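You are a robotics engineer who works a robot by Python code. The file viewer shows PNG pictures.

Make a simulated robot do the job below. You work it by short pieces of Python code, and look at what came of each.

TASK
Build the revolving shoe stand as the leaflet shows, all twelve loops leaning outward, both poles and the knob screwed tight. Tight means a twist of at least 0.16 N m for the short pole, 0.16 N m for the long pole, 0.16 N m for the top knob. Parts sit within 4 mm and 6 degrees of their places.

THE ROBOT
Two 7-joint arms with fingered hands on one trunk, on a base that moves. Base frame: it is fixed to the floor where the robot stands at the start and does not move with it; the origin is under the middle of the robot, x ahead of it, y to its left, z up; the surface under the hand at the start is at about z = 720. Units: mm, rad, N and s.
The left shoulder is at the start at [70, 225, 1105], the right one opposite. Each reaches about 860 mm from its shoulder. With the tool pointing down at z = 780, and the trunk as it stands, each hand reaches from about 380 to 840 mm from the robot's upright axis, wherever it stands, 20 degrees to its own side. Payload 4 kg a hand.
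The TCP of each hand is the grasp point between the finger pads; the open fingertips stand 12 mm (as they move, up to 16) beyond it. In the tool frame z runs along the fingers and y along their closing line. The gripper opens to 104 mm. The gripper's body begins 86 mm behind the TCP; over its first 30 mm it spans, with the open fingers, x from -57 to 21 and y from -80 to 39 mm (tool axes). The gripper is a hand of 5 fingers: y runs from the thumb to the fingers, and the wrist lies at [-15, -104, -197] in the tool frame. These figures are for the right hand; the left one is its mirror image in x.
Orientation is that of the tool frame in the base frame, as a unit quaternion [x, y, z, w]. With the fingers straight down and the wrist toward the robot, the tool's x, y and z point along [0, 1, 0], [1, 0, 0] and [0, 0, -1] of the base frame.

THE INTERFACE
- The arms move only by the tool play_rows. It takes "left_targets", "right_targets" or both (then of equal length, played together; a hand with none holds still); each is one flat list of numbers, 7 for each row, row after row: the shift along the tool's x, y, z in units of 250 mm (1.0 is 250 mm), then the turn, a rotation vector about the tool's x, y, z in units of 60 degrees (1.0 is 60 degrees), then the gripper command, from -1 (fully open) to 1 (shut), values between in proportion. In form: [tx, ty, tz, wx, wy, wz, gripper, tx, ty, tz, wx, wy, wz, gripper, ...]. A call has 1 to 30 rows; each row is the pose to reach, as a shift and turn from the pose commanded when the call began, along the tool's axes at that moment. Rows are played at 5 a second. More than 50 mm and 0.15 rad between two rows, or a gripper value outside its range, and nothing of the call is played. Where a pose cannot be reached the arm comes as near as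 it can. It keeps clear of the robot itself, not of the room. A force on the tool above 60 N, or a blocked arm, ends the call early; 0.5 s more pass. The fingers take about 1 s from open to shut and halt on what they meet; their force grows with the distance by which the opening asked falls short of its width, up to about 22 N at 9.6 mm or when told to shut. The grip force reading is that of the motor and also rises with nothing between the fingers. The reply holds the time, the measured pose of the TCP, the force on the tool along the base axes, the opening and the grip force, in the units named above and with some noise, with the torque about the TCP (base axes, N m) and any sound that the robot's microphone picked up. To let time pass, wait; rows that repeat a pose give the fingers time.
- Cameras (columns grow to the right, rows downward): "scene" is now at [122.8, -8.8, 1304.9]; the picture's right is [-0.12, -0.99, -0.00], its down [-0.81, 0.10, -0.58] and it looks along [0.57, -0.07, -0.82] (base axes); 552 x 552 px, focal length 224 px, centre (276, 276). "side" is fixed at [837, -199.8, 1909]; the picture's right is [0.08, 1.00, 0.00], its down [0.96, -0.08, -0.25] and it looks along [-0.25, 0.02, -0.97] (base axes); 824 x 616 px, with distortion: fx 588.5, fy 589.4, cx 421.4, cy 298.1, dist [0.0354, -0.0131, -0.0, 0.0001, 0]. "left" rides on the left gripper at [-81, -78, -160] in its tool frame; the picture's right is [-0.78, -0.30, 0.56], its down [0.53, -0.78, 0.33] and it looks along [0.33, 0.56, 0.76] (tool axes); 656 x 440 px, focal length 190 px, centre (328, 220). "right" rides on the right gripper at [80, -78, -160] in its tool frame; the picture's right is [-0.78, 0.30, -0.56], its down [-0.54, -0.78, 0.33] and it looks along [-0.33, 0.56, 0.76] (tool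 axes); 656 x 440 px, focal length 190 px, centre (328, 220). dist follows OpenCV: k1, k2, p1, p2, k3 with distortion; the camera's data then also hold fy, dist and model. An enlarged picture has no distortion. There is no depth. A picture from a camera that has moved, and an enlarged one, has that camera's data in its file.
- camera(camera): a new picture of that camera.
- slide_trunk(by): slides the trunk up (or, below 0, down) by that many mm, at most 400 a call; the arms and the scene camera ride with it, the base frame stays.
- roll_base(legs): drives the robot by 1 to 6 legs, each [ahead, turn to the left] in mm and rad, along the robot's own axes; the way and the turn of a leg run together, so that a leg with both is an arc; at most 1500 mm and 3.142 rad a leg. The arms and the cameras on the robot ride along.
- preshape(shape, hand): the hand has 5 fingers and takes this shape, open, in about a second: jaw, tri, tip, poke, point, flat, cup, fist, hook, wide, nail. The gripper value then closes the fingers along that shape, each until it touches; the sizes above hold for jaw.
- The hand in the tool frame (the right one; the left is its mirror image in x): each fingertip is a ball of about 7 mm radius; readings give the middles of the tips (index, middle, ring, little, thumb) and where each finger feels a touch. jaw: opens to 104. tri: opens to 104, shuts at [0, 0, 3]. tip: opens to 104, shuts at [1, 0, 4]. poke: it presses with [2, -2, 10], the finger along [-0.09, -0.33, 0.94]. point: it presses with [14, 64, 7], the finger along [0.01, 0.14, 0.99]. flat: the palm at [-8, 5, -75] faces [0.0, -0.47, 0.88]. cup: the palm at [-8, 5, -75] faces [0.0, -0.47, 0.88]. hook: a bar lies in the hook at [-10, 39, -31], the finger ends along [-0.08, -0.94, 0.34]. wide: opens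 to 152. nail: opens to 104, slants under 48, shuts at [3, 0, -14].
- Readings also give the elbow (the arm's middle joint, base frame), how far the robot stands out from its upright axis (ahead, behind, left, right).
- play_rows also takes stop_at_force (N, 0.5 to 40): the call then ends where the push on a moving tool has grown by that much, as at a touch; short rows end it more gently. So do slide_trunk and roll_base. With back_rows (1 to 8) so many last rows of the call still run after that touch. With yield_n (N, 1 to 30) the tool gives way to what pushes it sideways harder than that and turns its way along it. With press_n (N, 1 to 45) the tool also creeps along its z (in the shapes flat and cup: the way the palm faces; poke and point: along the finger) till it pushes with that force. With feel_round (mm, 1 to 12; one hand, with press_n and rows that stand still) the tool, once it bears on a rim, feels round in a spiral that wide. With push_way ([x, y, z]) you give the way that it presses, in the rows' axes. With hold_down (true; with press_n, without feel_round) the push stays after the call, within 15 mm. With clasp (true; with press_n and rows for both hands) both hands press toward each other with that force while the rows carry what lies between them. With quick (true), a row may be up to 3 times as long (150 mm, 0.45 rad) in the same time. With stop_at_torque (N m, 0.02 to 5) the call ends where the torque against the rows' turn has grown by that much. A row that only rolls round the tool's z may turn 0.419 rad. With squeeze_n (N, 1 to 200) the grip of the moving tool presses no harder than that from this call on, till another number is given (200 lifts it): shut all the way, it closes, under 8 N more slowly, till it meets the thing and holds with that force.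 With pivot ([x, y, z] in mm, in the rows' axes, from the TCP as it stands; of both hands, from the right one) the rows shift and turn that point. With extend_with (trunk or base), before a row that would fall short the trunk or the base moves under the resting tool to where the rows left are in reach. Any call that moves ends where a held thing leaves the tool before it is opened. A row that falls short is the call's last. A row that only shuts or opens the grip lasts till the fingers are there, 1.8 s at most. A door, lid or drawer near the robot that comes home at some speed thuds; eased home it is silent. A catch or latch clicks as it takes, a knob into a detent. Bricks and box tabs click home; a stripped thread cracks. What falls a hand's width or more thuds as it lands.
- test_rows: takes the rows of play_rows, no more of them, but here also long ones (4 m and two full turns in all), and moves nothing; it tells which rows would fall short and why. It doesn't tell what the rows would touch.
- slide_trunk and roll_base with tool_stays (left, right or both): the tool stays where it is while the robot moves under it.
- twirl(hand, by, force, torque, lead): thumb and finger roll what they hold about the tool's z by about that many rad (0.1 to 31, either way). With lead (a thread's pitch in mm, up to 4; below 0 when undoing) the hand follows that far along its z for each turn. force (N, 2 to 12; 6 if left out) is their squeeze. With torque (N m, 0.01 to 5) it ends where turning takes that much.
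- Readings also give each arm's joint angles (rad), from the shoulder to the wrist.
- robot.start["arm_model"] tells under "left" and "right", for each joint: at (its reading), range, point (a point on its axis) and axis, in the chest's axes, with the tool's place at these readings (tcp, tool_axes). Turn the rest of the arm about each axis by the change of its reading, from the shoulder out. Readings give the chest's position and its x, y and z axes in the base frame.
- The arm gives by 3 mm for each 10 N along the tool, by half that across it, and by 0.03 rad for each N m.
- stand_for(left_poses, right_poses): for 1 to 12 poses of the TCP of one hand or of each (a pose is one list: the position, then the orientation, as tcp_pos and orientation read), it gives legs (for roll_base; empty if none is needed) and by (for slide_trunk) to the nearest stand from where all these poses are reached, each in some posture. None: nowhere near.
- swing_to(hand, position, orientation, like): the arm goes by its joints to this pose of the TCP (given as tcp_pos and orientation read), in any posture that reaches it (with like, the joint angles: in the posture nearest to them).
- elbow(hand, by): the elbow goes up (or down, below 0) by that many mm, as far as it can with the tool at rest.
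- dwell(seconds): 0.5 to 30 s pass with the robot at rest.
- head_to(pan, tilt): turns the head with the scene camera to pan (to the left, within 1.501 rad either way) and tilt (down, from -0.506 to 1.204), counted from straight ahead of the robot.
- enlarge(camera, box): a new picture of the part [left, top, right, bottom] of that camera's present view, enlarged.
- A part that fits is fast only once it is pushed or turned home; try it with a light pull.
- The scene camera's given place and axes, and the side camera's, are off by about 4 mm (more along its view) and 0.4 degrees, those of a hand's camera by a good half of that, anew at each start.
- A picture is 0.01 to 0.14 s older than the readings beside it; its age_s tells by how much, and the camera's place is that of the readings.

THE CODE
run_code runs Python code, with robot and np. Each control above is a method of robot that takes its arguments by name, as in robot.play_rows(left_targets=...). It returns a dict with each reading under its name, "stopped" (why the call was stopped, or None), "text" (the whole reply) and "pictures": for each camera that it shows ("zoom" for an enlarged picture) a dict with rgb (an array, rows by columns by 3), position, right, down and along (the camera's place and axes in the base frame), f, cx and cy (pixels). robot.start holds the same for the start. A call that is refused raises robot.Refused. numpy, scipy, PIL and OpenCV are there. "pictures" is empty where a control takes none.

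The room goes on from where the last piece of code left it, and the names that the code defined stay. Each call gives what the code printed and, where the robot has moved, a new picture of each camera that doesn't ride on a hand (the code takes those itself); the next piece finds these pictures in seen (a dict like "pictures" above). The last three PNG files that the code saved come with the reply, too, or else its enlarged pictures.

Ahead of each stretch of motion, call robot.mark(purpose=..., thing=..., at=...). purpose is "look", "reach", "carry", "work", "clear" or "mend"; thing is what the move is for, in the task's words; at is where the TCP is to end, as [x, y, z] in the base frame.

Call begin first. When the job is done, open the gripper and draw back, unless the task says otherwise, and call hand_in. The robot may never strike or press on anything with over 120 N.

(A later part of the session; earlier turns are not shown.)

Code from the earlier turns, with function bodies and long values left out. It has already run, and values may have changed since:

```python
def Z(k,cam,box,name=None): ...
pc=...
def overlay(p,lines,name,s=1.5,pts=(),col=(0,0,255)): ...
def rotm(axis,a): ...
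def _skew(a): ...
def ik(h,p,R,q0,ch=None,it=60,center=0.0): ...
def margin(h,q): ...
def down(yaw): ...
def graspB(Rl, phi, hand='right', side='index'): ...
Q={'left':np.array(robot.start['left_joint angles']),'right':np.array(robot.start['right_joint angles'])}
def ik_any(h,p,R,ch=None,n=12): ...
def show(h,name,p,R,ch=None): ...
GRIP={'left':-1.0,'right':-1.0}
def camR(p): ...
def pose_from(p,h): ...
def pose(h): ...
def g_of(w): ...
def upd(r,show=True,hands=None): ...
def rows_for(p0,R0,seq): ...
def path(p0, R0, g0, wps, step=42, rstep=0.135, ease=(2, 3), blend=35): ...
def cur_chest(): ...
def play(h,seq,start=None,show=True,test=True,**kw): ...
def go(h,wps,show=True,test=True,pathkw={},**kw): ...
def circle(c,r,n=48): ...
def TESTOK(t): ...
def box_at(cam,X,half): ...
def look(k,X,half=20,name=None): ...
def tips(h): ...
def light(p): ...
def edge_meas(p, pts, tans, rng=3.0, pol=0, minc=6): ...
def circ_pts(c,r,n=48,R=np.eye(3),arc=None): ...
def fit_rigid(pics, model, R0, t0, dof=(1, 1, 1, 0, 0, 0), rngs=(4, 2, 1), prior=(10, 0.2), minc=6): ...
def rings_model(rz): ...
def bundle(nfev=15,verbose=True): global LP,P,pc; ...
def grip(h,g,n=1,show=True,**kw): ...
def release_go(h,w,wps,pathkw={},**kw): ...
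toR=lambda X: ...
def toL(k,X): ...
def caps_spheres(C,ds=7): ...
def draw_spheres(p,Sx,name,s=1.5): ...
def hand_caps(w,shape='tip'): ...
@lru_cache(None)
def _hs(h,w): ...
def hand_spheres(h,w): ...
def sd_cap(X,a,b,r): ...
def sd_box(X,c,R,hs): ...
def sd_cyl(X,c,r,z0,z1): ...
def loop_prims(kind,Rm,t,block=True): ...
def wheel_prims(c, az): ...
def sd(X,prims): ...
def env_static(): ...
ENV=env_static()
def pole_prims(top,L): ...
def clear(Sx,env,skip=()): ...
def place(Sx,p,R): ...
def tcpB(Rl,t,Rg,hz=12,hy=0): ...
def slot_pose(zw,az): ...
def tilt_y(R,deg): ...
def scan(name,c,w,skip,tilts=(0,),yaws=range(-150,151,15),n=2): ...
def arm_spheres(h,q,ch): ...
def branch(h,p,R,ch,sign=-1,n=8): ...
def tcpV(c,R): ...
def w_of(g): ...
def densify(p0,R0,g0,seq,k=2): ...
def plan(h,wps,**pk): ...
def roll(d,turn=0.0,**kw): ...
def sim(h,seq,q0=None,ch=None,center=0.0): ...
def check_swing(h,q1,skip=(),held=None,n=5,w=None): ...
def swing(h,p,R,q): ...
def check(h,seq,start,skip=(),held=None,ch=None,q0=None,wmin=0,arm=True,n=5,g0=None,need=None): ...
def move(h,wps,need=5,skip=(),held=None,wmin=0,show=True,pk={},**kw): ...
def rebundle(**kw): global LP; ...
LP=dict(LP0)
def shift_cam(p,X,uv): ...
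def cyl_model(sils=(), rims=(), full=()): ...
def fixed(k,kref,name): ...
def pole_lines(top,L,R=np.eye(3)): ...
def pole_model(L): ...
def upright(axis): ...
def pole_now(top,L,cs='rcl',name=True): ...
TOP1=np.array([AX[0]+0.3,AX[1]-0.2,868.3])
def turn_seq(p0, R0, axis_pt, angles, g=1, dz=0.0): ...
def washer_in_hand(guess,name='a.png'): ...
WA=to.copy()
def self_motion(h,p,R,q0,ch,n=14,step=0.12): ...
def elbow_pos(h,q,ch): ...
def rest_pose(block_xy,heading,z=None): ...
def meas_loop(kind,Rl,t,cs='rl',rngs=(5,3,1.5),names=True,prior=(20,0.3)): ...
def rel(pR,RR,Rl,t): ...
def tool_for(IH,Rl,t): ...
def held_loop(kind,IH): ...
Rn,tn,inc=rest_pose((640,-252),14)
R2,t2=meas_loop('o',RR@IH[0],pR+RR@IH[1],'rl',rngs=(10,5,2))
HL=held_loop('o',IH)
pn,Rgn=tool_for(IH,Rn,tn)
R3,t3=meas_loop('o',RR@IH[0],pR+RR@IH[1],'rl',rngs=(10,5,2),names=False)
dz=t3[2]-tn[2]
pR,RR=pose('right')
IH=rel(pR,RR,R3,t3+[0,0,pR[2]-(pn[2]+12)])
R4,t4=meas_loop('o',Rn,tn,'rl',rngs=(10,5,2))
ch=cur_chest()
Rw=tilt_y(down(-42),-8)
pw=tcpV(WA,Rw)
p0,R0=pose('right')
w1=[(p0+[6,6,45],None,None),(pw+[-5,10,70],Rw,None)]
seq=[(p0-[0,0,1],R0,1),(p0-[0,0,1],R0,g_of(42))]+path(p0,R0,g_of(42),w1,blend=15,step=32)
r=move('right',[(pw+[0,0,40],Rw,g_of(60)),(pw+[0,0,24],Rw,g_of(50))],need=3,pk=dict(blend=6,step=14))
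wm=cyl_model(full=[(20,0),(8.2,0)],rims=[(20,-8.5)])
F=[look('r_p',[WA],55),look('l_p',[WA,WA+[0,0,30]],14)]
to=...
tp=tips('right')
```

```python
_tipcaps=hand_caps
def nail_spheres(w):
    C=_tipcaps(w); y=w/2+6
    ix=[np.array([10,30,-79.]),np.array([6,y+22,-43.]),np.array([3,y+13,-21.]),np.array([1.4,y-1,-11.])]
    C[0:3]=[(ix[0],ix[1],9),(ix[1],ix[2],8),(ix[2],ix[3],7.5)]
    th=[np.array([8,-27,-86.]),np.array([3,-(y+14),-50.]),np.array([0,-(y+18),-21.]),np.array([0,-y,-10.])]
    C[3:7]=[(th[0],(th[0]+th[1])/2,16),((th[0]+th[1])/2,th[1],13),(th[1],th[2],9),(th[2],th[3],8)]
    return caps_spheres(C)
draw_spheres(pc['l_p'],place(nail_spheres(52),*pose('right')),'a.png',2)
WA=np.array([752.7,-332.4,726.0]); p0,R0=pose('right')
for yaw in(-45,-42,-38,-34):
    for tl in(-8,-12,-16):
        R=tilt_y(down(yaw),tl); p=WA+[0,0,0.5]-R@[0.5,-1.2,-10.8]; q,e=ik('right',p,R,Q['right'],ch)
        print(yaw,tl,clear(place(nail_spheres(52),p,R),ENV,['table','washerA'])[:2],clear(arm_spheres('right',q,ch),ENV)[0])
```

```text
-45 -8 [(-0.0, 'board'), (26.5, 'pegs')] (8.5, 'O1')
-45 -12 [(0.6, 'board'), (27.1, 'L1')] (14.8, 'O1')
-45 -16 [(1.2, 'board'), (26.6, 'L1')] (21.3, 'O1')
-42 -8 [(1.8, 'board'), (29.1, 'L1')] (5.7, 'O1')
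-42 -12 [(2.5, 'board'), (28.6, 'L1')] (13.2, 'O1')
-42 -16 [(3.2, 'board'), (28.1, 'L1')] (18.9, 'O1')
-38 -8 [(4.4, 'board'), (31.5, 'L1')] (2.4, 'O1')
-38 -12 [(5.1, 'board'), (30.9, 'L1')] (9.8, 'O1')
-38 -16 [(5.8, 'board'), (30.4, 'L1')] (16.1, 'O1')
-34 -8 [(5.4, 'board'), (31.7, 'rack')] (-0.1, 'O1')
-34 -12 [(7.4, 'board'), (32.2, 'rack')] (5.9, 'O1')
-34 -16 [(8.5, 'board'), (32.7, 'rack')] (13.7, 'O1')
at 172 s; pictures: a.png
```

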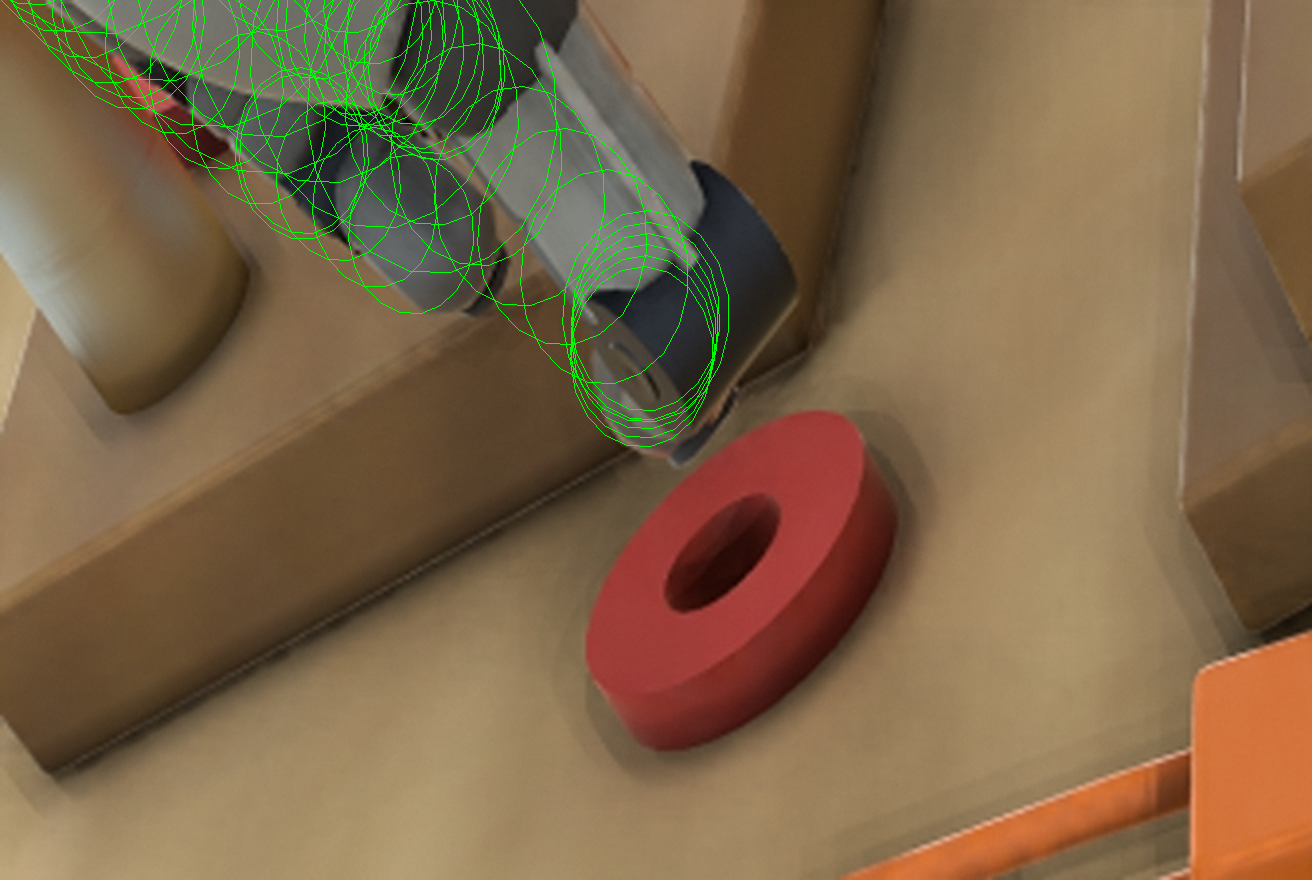

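```python
Rw=tilt_y(down(-38),-11); pw=WA+[0,0,0.5]-Rw@[0.5,-1.2,-10.8]; g=GRIP['right']
seq=path(p0,R0,g,[(pw+[0,0,18],Rw,None),(pw+[0,0,3],Rw,None)],step=10,blend=4,ease=(1,2))
r=play('right',seq,(p0,R0),show=False); print(r['stopped'],r['right_contact_force'],r.get('right_touch'),pose('right')[0]-pw)
p0,R0=pose('right'); dn=[float(x) for x in R0.T@[0,0,-1]]
r=upd(robot.play_rows(right_targets=[0,0,0,0,0,0,g]*4,press_n=3,push_way=dn),True,['right']); print(pose('right')[0]-pw)
look('r_p',[WA],55,'a.png'); look('l_p',[WA,WA+[0,0,20]],12,'b.png');
```

```text
None [-1.4, 0.5, 0.4] None [-2.34 -0.57  3.  ]
t 174.7 stopped: None
   right_tcp_pos: [750.3, -334.0, 715.5]
   right_contact_force: [-0.5, -1.3, 3.6]
   right_mean force: [-0.14, -0.07, 1.16]
   right_wrist_torque: [-0.07, -0.13, -0.05]
   right_width: 49.8
   right_finger_force: 0.0
   right_fingertips: [[1.7, 32.2, -12.9], [-9.1, -4.4, -47.2], [-25.2, -7.4, -54.9], [-37.6, -8.1, -61.6], [0.1, -32.4, -13.1]]
   right_touch: [[4.3, 29.0, -5.3], -, -, -, -]
   right_joint angles: [1.48, 0.661, -2.072, 1.382, 0.873, -1.18, 1.676]
   right joints allow a turn about the tool's z of: [1.222, -0.873]
[-1.67 -0.51 -0.7 ]
at 175 s; pictures: scene, side, a.png, b.png
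```

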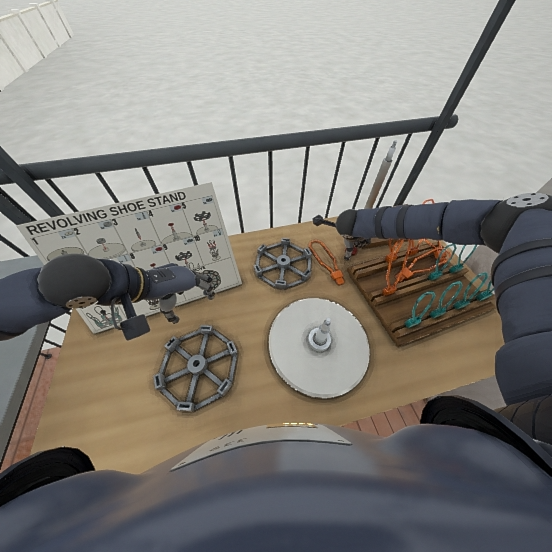

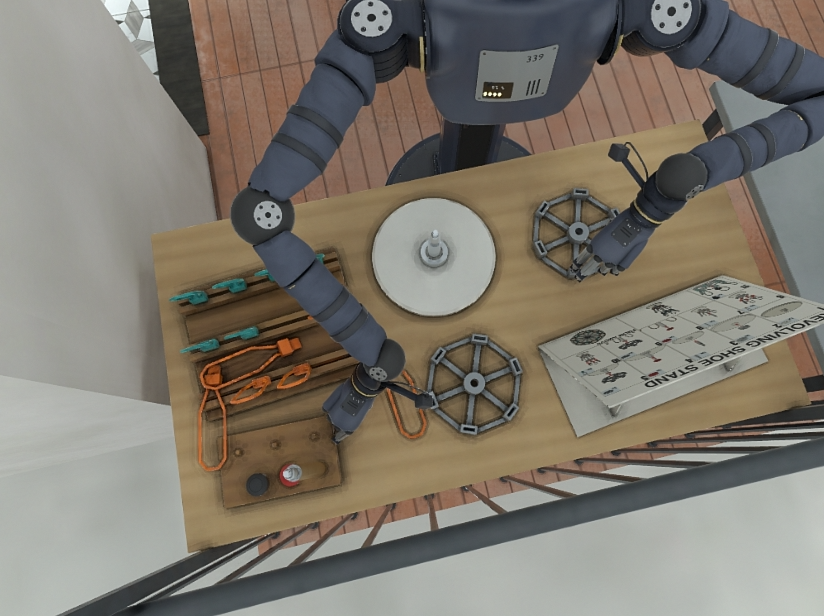

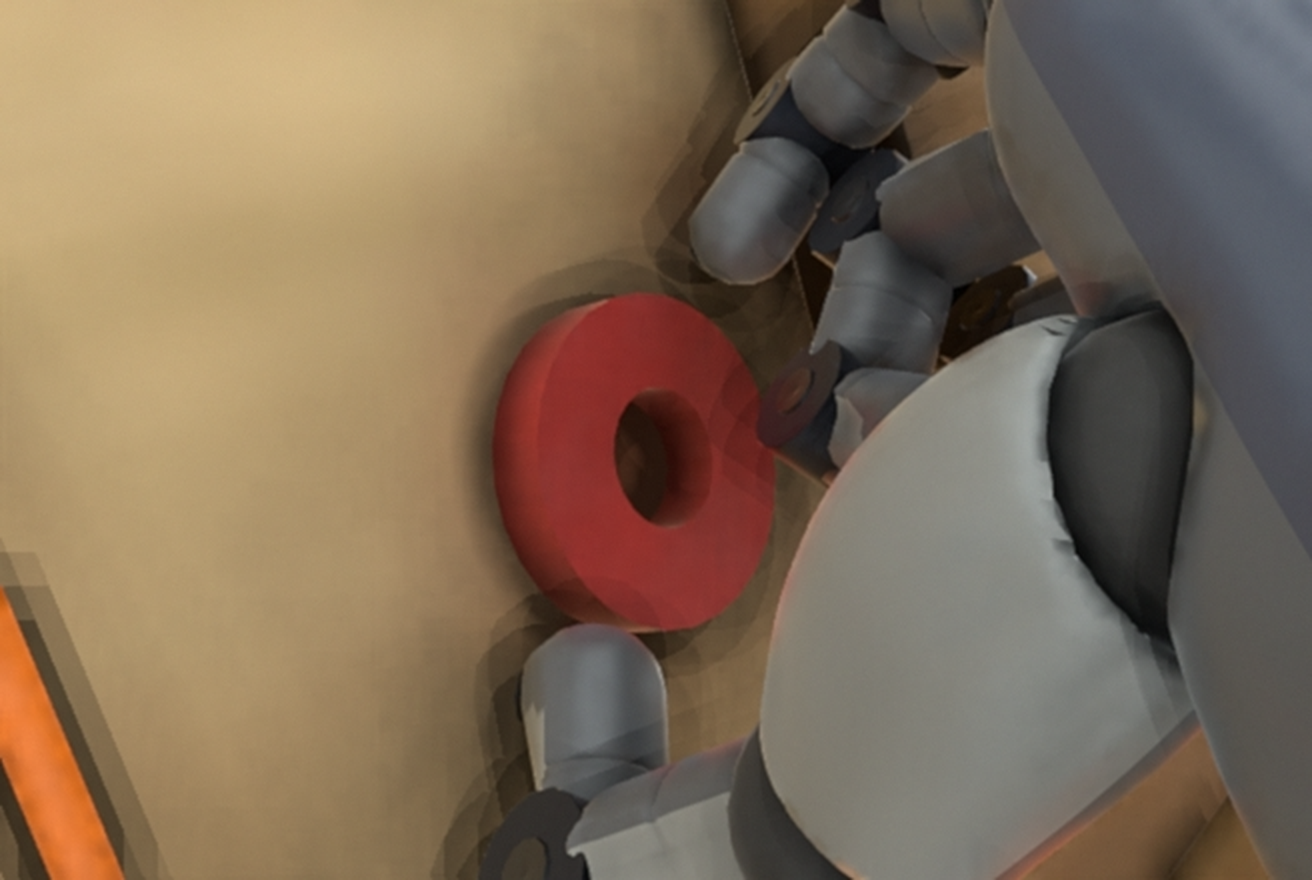

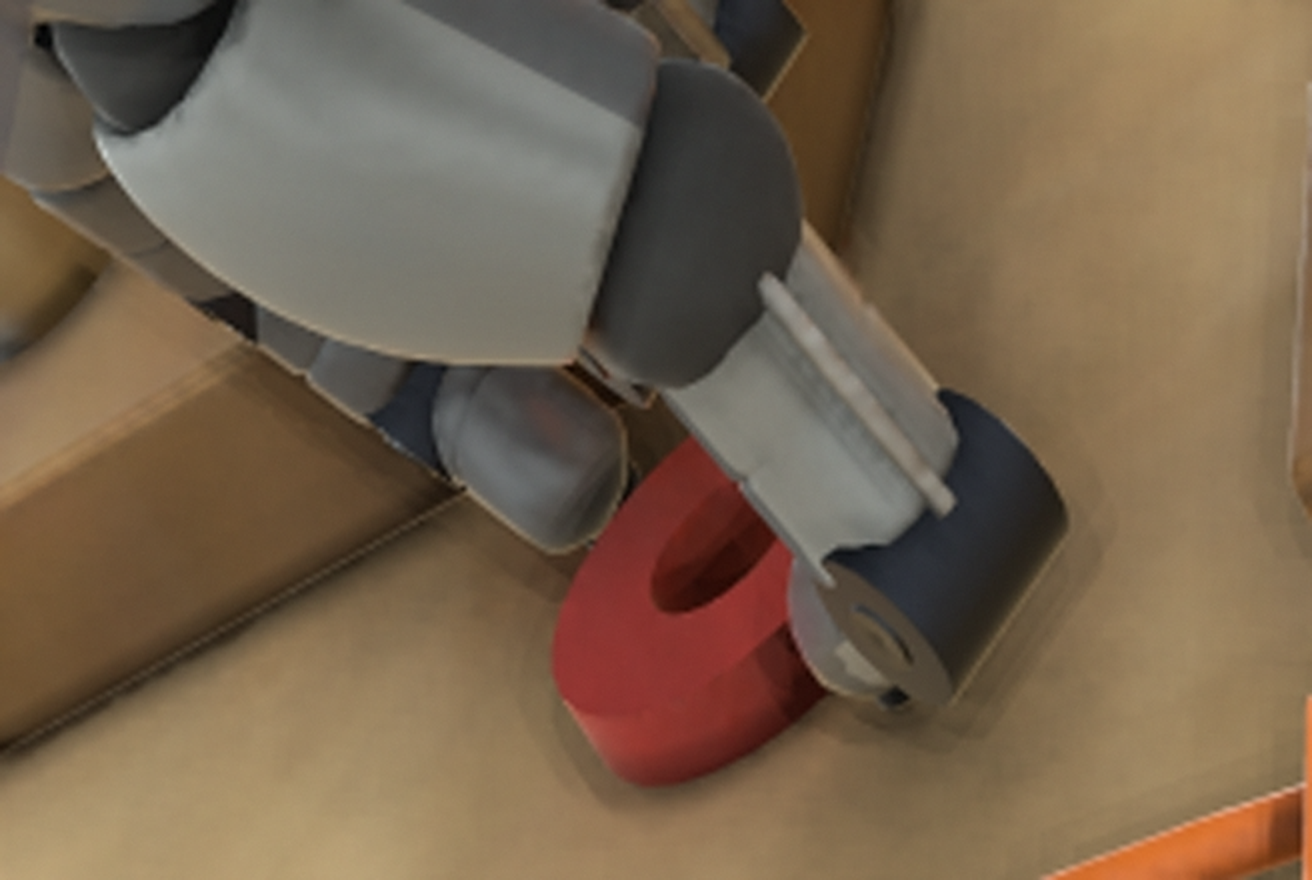

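```python
pR,RR=pose('right')
for f in ([pc['r_p']],[pc['r_p'],pc['l_p']]): Ro,to,info=fit_rigid(f,wm,np.eye(3),WA,dof=(1,1,1,0,0,0),rngs=(4,2,1)); print(to,RR.T@(to-pR),info)
r=upd(robot.play_rows(right_targets=[0,0,0,0,0,0,1]*6,press_n=3,squeeze_n=6,push_way=dn),True,['right']); GRIP['right']=1
pR,RR=pose('right'); Ro,to,off=washer_in_hand(RR.T@(to-pR)); look('l_p',[WA,WA+[0,0,20]],12,'b.png');
```

```text
[ 750.86 -332.26  726.87] [  0.69  -1.74 -11.93] {'n': [67], 'inl': 0.93, 'med': 0.14}
[ 750.9  -332.83  726.2 ] [  0.39  -1.36 -11.19] {'n': [66, 39], 'inl': 0.7, 'med': 0.19}
t 176.4 stopped: None
   right_tcp_pos: [750.4, -334.6, 714.6]
   right_contact_force: [-0.6, -0.9, 3.3]
   right_mean force: [0.21, -0.07, 1.81]
   right_wrist_torque: [0.02, -0.02, -0.04]
   right_width: 34.6
   right_finger_force: 6.1
   right_fingertips: [[2.8, 23.7, -13.4], [-9.2, -4.2, -54.9], [-24.2, -6.6, -61.6], [-36.0, -8.7, -67.2], [2.6, -26.0, -14.5]]
   right_touch: [[1.7, 20.3, -10.8], -, -, -, [2.1, -20.3, -14.8]]
   right_joint angles: [1.477, 0.66, -2.07, 1.379, 0.873, -1.178, 1.674]
   right joints allow a turn about the tool's z of: [1.222, -0.873]
[ 751.95 -333.18  725.6 ] [0.01 0.01 1.  ] in hand [ -0.1    0.94 -12.38] {'n': [62], 'inl': 0.97, 'med': 0.11}
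at 176 s; pictures: scene, side, a.png, b.png
```

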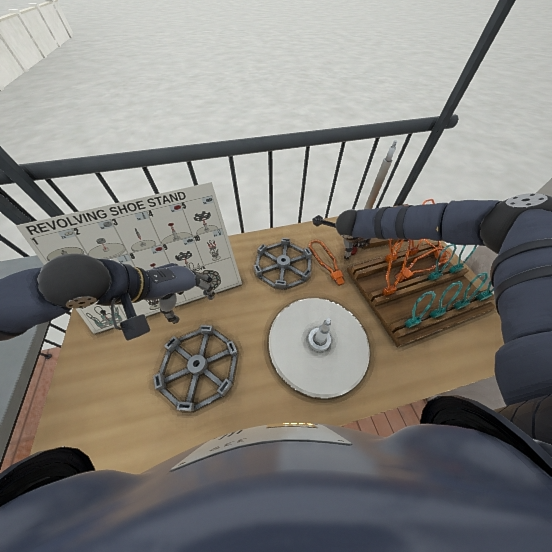

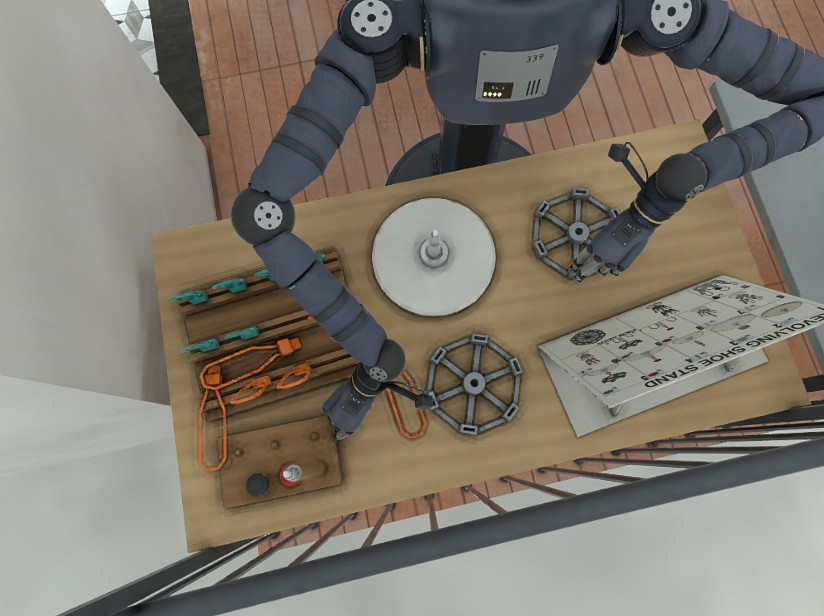

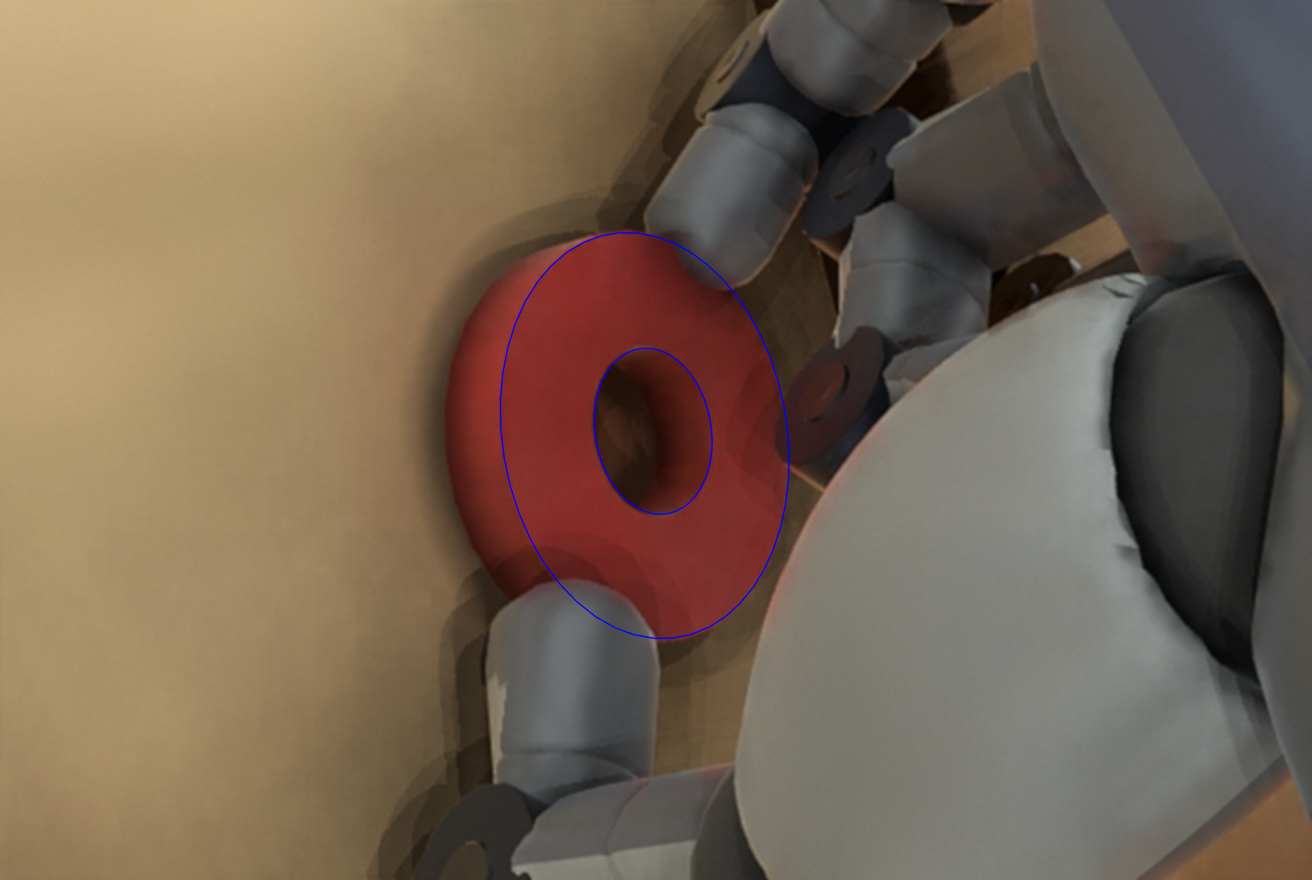

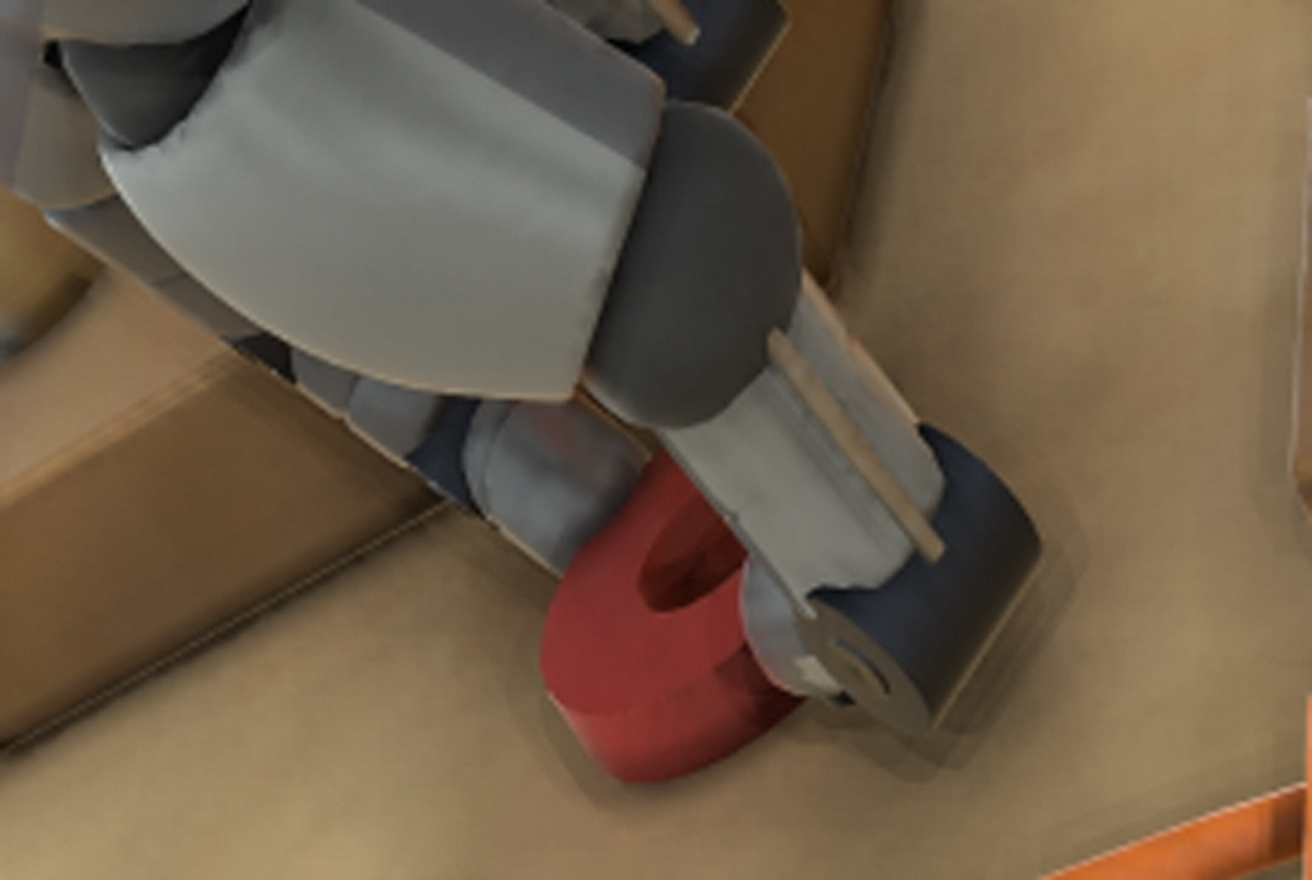

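```python
import inspect, time
import dis
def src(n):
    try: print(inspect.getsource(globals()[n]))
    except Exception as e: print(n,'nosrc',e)
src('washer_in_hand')
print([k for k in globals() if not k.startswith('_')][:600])
```

```text
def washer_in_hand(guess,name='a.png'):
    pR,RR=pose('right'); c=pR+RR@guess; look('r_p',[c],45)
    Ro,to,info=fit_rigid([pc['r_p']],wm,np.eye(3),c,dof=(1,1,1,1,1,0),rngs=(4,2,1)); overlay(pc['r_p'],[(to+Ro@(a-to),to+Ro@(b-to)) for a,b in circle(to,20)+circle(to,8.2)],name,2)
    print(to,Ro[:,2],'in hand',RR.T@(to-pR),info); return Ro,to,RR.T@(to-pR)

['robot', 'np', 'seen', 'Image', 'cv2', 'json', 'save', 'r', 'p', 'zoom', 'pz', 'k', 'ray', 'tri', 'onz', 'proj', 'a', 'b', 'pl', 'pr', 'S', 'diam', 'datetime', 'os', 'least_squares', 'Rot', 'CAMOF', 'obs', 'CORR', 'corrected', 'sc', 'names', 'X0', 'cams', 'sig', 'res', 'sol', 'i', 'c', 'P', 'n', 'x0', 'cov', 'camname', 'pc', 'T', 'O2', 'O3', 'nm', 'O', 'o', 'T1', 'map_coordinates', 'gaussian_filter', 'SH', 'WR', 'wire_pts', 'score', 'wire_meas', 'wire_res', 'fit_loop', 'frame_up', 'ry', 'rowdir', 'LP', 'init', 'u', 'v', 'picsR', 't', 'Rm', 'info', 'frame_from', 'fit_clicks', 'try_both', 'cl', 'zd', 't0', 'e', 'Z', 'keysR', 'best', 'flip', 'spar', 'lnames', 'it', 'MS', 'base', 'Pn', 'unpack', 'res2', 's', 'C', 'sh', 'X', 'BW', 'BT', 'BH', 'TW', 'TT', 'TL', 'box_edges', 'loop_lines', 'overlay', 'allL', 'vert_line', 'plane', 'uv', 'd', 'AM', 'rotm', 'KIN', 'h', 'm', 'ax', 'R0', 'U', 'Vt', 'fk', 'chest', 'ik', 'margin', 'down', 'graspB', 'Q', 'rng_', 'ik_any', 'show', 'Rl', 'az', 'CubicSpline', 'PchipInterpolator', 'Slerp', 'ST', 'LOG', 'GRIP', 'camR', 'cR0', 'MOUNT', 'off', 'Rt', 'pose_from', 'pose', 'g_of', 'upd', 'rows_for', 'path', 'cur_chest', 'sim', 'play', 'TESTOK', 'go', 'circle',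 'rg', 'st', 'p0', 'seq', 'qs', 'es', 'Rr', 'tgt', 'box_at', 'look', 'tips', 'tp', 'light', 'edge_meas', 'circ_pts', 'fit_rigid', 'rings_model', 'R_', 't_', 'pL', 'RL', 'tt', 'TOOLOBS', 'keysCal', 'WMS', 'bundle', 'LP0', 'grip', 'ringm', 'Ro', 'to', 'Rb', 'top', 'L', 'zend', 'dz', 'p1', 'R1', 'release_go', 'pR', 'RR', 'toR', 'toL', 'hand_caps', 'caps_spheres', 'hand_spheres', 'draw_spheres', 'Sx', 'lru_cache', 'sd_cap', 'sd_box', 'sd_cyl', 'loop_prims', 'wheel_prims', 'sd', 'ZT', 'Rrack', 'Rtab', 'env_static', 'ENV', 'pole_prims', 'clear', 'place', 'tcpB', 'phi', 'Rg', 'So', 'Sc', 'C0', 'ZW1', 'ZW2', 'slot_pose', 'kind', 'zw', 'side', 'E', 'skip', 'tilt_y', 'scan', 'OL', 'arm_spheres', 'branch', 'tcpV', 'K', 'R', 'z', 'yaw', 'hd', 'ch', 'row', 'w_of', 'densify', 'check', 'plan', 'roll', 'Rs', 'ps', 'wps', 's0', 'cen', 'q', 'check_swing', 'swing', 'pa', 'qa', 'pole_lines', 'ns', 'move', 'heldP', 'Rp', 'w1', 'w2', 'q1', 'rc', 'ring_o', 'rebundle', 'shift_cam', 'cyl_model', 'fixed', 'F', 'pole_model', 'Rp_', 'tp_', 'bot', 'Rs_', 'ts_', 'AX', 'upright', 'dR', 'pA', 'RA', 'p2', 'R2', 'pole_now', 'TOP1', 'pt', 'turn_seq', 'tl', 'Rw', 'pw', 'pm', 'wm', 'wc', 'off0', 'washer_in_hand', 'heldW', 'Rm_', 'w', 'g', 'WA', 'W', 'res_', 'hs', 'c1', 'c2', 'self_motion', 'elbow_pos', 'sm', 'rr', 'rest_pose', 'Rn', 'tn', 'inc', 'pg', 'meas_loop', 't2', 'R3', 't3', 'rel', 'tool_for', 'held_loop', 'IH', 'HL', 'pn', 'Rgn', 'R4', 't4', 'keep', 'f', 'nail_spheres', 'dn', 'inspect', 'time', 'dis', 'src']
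at 176 s; pictures: none, as the robot has not moved
```

```python
p0,R0=pose('right'); print(p0,off)
robot.mark(purpose='carry',thing='red washer',at=[443,-144,885])
seq=[(p0+[0,0,z],R0,1) for z in(4,10,18,26)]
r=play('right',seq,(p0,R0))
Ro,to,off1=washer_in_hand(off)
print(np.degrees(np.arccos(Ro[2,2])))
```

```text
[ 749.78 -334.37  713.43] [ -0.1    0.94 -12.38]
t 177.7 stopped: None
   right_tcp_pos: [750.8, -333.9, 739.0]
   right_contact_force: [0.4, -0.1, 0.5]
   right_wrist_torque: [0.0, 0.03, -0.01]
   right_width: 34.0
   right_finger_force: 6.1
   right_fingertips: [[2.8, 23.7, -13.4], [-9.3, -2.7, -57.7], [-25.5, -4.8, -66.7], [-36.8, -4.9, -72.0], [2.6, -26.0, -14.5]]
   right_touch: [[1.0, 19.8, -13.4], -, -, -, [1.1, -19.9, -14.0]]
   right_joint angles: [1.518, 0.688, -2.051, 1.426, 0.89, -1.218, 1.648]
   right joints allow a turn about the tool's z of: [1.396, -2.269]
[ 753.05 -334.12  750.04] [-0.  0.  1.] in hand [  0.14   1.34 -11.68] {'n': [66], 'inl': 0.94, 'med': 0.1}
0.19851353936438723
at 178 s; pictures: scene, side, a.png
```

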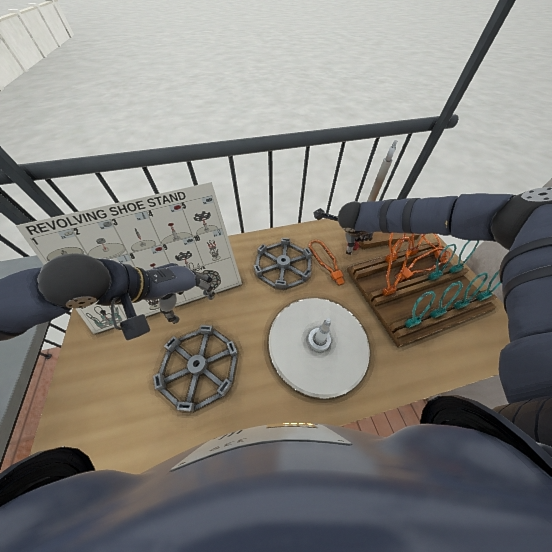

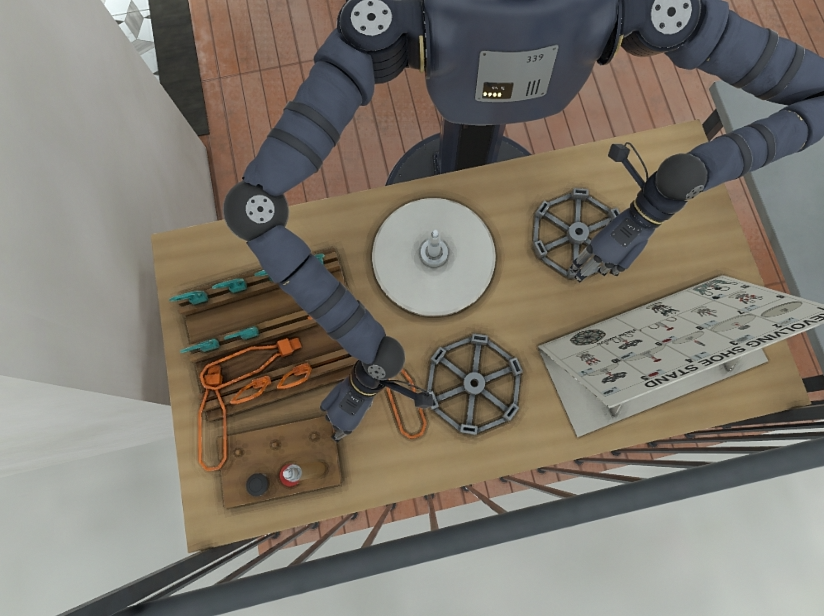

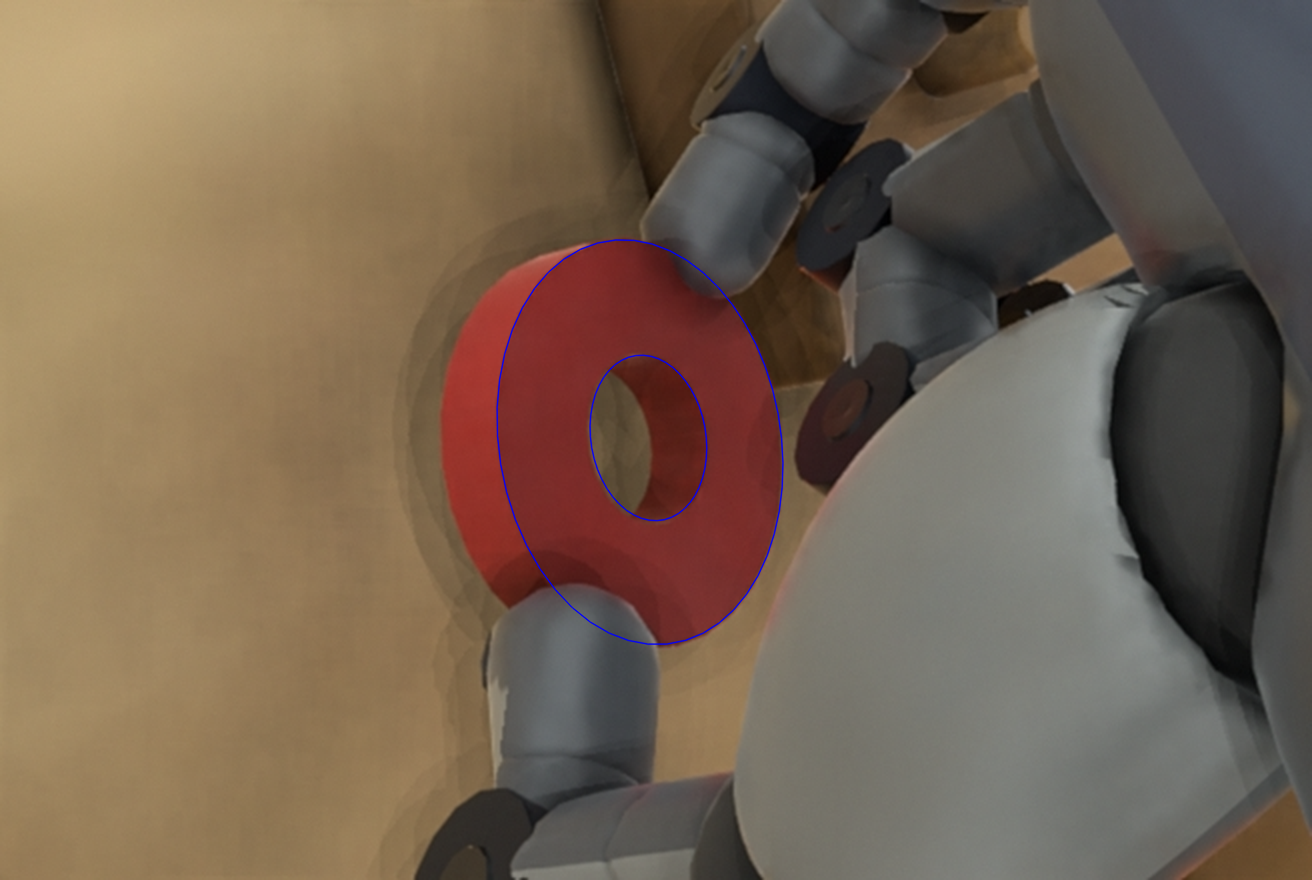

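```python
for i in range(2):
    r=upd(robot.dwell(seconds=3),False); print(r['right_width'],r['right_touch'])
    Ro,to,off1=washer_in_hand(off1)
z=Z('l_p','left',box_at('left',[to],40),'b.png')
```

```text
34.0 [[1.0, 19.4, -12.7], None, None, None, [2.1, -19.5, -13.5]]
[ 753.12 -334.46  750.05] [-0.  0.  1.] in hand [  0.15   1.32 -11.73] {'n': [64], 'inl': 0.94, 'med': 0.1}
34.0 [[1.5, 20.1, -13.6], None, None, None, [1.2, -20.6, -13.9]]
[ 753.11 -334.41  750.01] [0. 0. 1.] in hand [  0.18   1.28 -11.79] {'n': [67], 'inl': 0.94, 'med': 0.1}
at 184 s; pictures: scene, side, a.png, b.png
```

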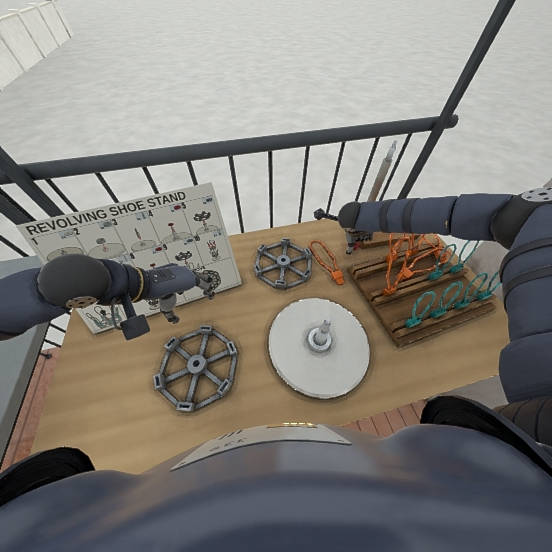

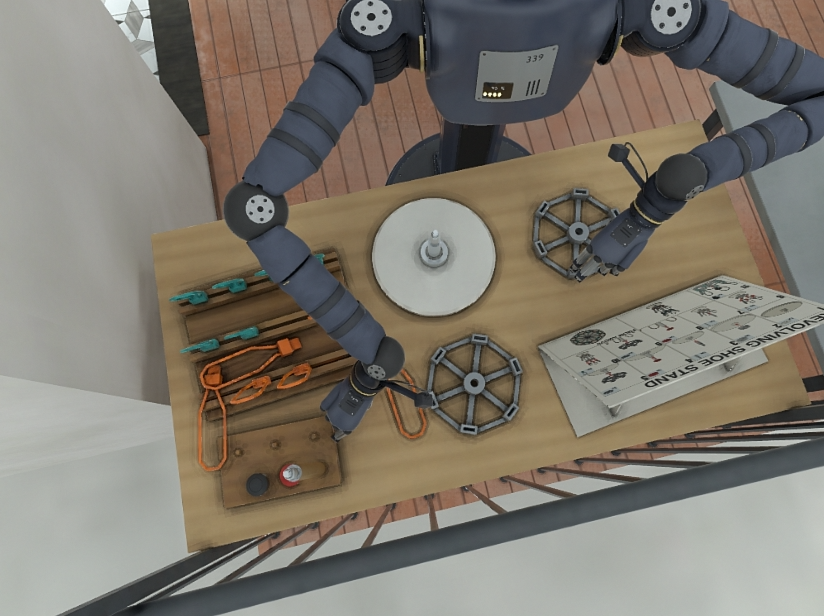

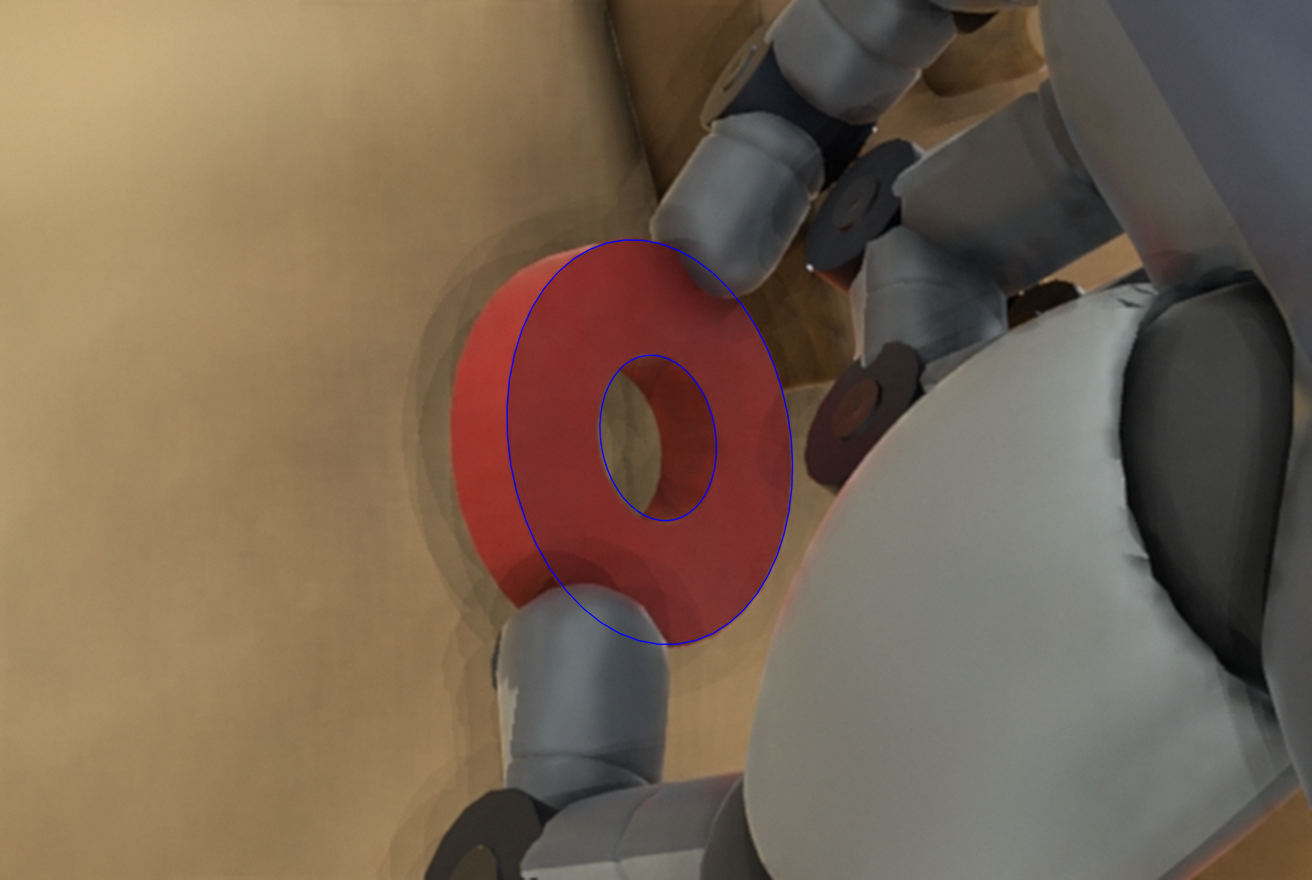

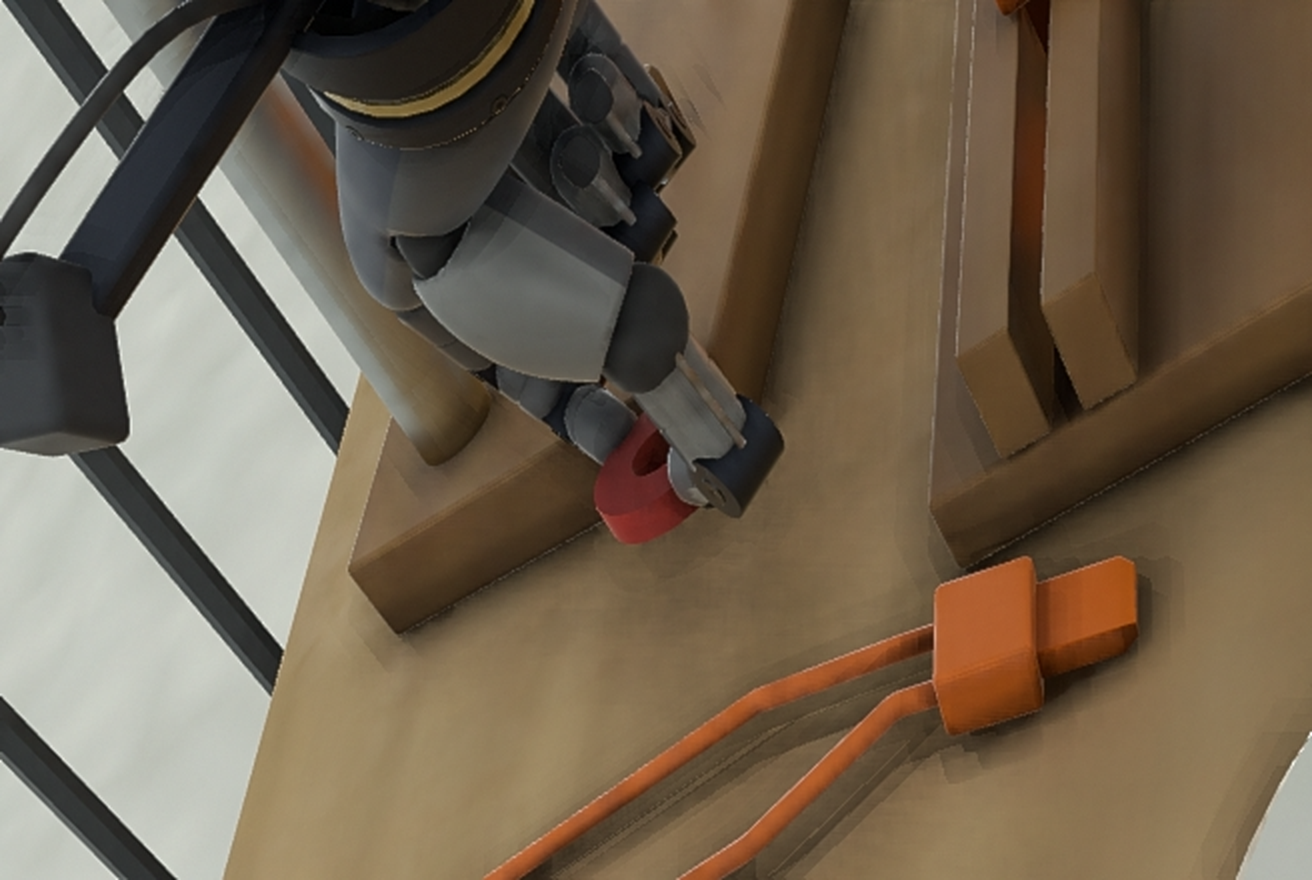

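```python
ENV.pop('washerA',None)
p0,R0=pose('right'); print('up in tool',R0.T@[0,0,1])
heldW=np.array([[*(off1+[0,0,4]),20.]])
tgt=np.array([442.8+161,-144,902.])-R0@off1
wps=[(p0+[-8,18,50],None,None),(tgt+[40,-45,-10],None,None),(tgt,None,None)]
seq,s0=plan('right',wps,step=30); check('right',seq,s0,held=heldW,wmin=40,n=6)
print(tgt)
```

```text
up in tool [-0.19 -0.   -0.98]
13 rows; ik err 0.0 margin 0.17 j 6 | ['held-table:12.6@0', 'hand-table:13.3@0', 'hand-board:13.6@0', 'held-board:22.7@0', 'arm-O1:23.4@0', 'hand-pegs:40.3@0'] q [ 1.76  0.49 -1.86  2.04  1.21 -1.83  2.12]
[ 601.27 -145.11  890.46]
at 184 s; pictures: none, as the robot has not moved
```

```python
for dy in (-20,0,15,30,45):
    R1=rotm([0,0,1],np.radians(dy))@R0; tgt=np.array([442.8+161,-144,902.])-R1@off1
    wps=[(p0+[-8,18,50],None,None),(tgt+[40,-45,-10],None,None),(tgt,R1,None)]
    seq,s0=plan('right',wps,step=30); print(dy,end=' '); check('right',seq,s0,held=heldW,wmin=40,n=6)
```

```text
-20 14 rows; ik err 0.0 margin 0.06 j 6 | ['held-table:12.5@0', 'hand-table:13.2@0', 'hand-board:13.5@0', 'held-board:22.6@0', 'arm-O1:23.3@0', 'hand-pegs:40.3@0'] q [ 1.73  0.42 -1.83  1.9   1.37 -1.95  2.37]
0 13 rows; ik err 0.0 margin 0.17 j 6 | ['held-table:12.6@0', 'hand-table:13.3@0', 'hand-board:13.6@0', 'held-board:22.7@0', 'arm-O1:23.4@0', 'hand-pegs:40.3@0'] q [ 1.76  0.49 -1.86  2.04  1.21 -1.83  2.12]
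15 13 rows; ik err 0.0 margin 0.29 j 6 | ['held-table:12.6@0', 'hand-table:13.3@0', 'hand-board:13.6@0', 'held-board:22.7@0', 'arm-O1:23.4@0', 'hand-pegs:40.3@0'] q [ 1.79  0.56 -1.89  2.14  1.09 -1.71  1.92]
30 15 rows; ik err 0.0 margin 0.3 j 4 | ['held-table:12.6@0', 'hand-table:13.3@0', 'hand-board:13.6@0', 'held-board:22.7@0', 'arm-O1:23.4@0', 'hand-pegs:40.3@0'] q [ 1.82  0.64 -1.92  2.22  0.99 -1.56  1.7 ]
45 17 rows; ik err 0.0 margin 0.25 j 4 | ['held-table:12.6@0', 'hand-table:13.3@0', 'hand-board:13.6@0', 'held-board:22.7@0', 'arm-O1:23.4@0', 'hand-pegs:40.3@0'] q [ 1.83  0.74 -1.95  2.27  0.92 -1.38  1.46]
at 184 s; pictures: none, as the robot has not moved
```

```python
R1=rotm([0,0,1],np.radians(15))@R0; tgt=np.array([442.8+162,-144,900.])-R1@off1
wps=[(p0+[-8,18,50],None,None),(tgt+[40,-45,-10],None,None),(tgt,R1,None)]
r=move('right',wps,held=heldW,wmin=40,pk=dict(step=30))
if r['stopped'] is None and r['right_width']>30:
    roll(-160)
    Ro,to,off2=washer_in_hand(off1)
    Rp_,tp_=pole_now(TOP1,112,'rc',name=False); print(to-tp_)
```

```text
13 rows; ik err 0.0 margin 0.29 j 6 | ['held-table:12.6@0', 'hand-table:13.3@0', 'hand-board:13.6@0', 'held-board:22.7@0', 'arm-O1:23.4@0'] q [ 1.79  0.56 -1.89  2.14  1.09 -1.71  1.92]
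t 186.8 stopped: None
   right_tcp_pos: [602.8, -143.6, 889.0]
   right_contact_force: [-1.1, 0.2, -0.4]
   right_wrist_torque: [0.02, 0.02, 0.0]
   right_width: 33.8
   right_finger_force: 5.5
   right_fingertips: [[1.7, 24.4, -13.1], [-9.3, -2.7, -57.7], [-25.5, -4.8, -66.7], [-36.8, -4.9, -72.0], [2.6, -26.0, -14.5]]
   right_touch: [[-0.3, 18.7, -10.3], -, -, -, [4.1, -19.8, -12.1]]
   right_joint angles: [1.805, 0.55, -1.892, 2.135, 1.11, -1.709, 1.915]
   right joints allow a turn about the tool's z of: [1.571, -4.538]
rolled None [-25.6, -0.1, 0.002] [-26.0, 0.0, 1106.6]
[ 444.49 -145.11  899.15] [-0.03 -0.03  1.  ] in hand [  0.04   1.19 -10.58] {'n': [58], 'inl': 0.95, 'med': 0.08}
pole top [ 442.18 -144.12  871.33] axis [-0.0022, -0.0043, 1.0] foot [ 442.42 -143.64  759.33] {'n': [99, 94], 'inl': 0.7, 'med': 0.15}
[ 2.31 -1.   27.83]
at 189 s; pictures: scene, side, a.png
```

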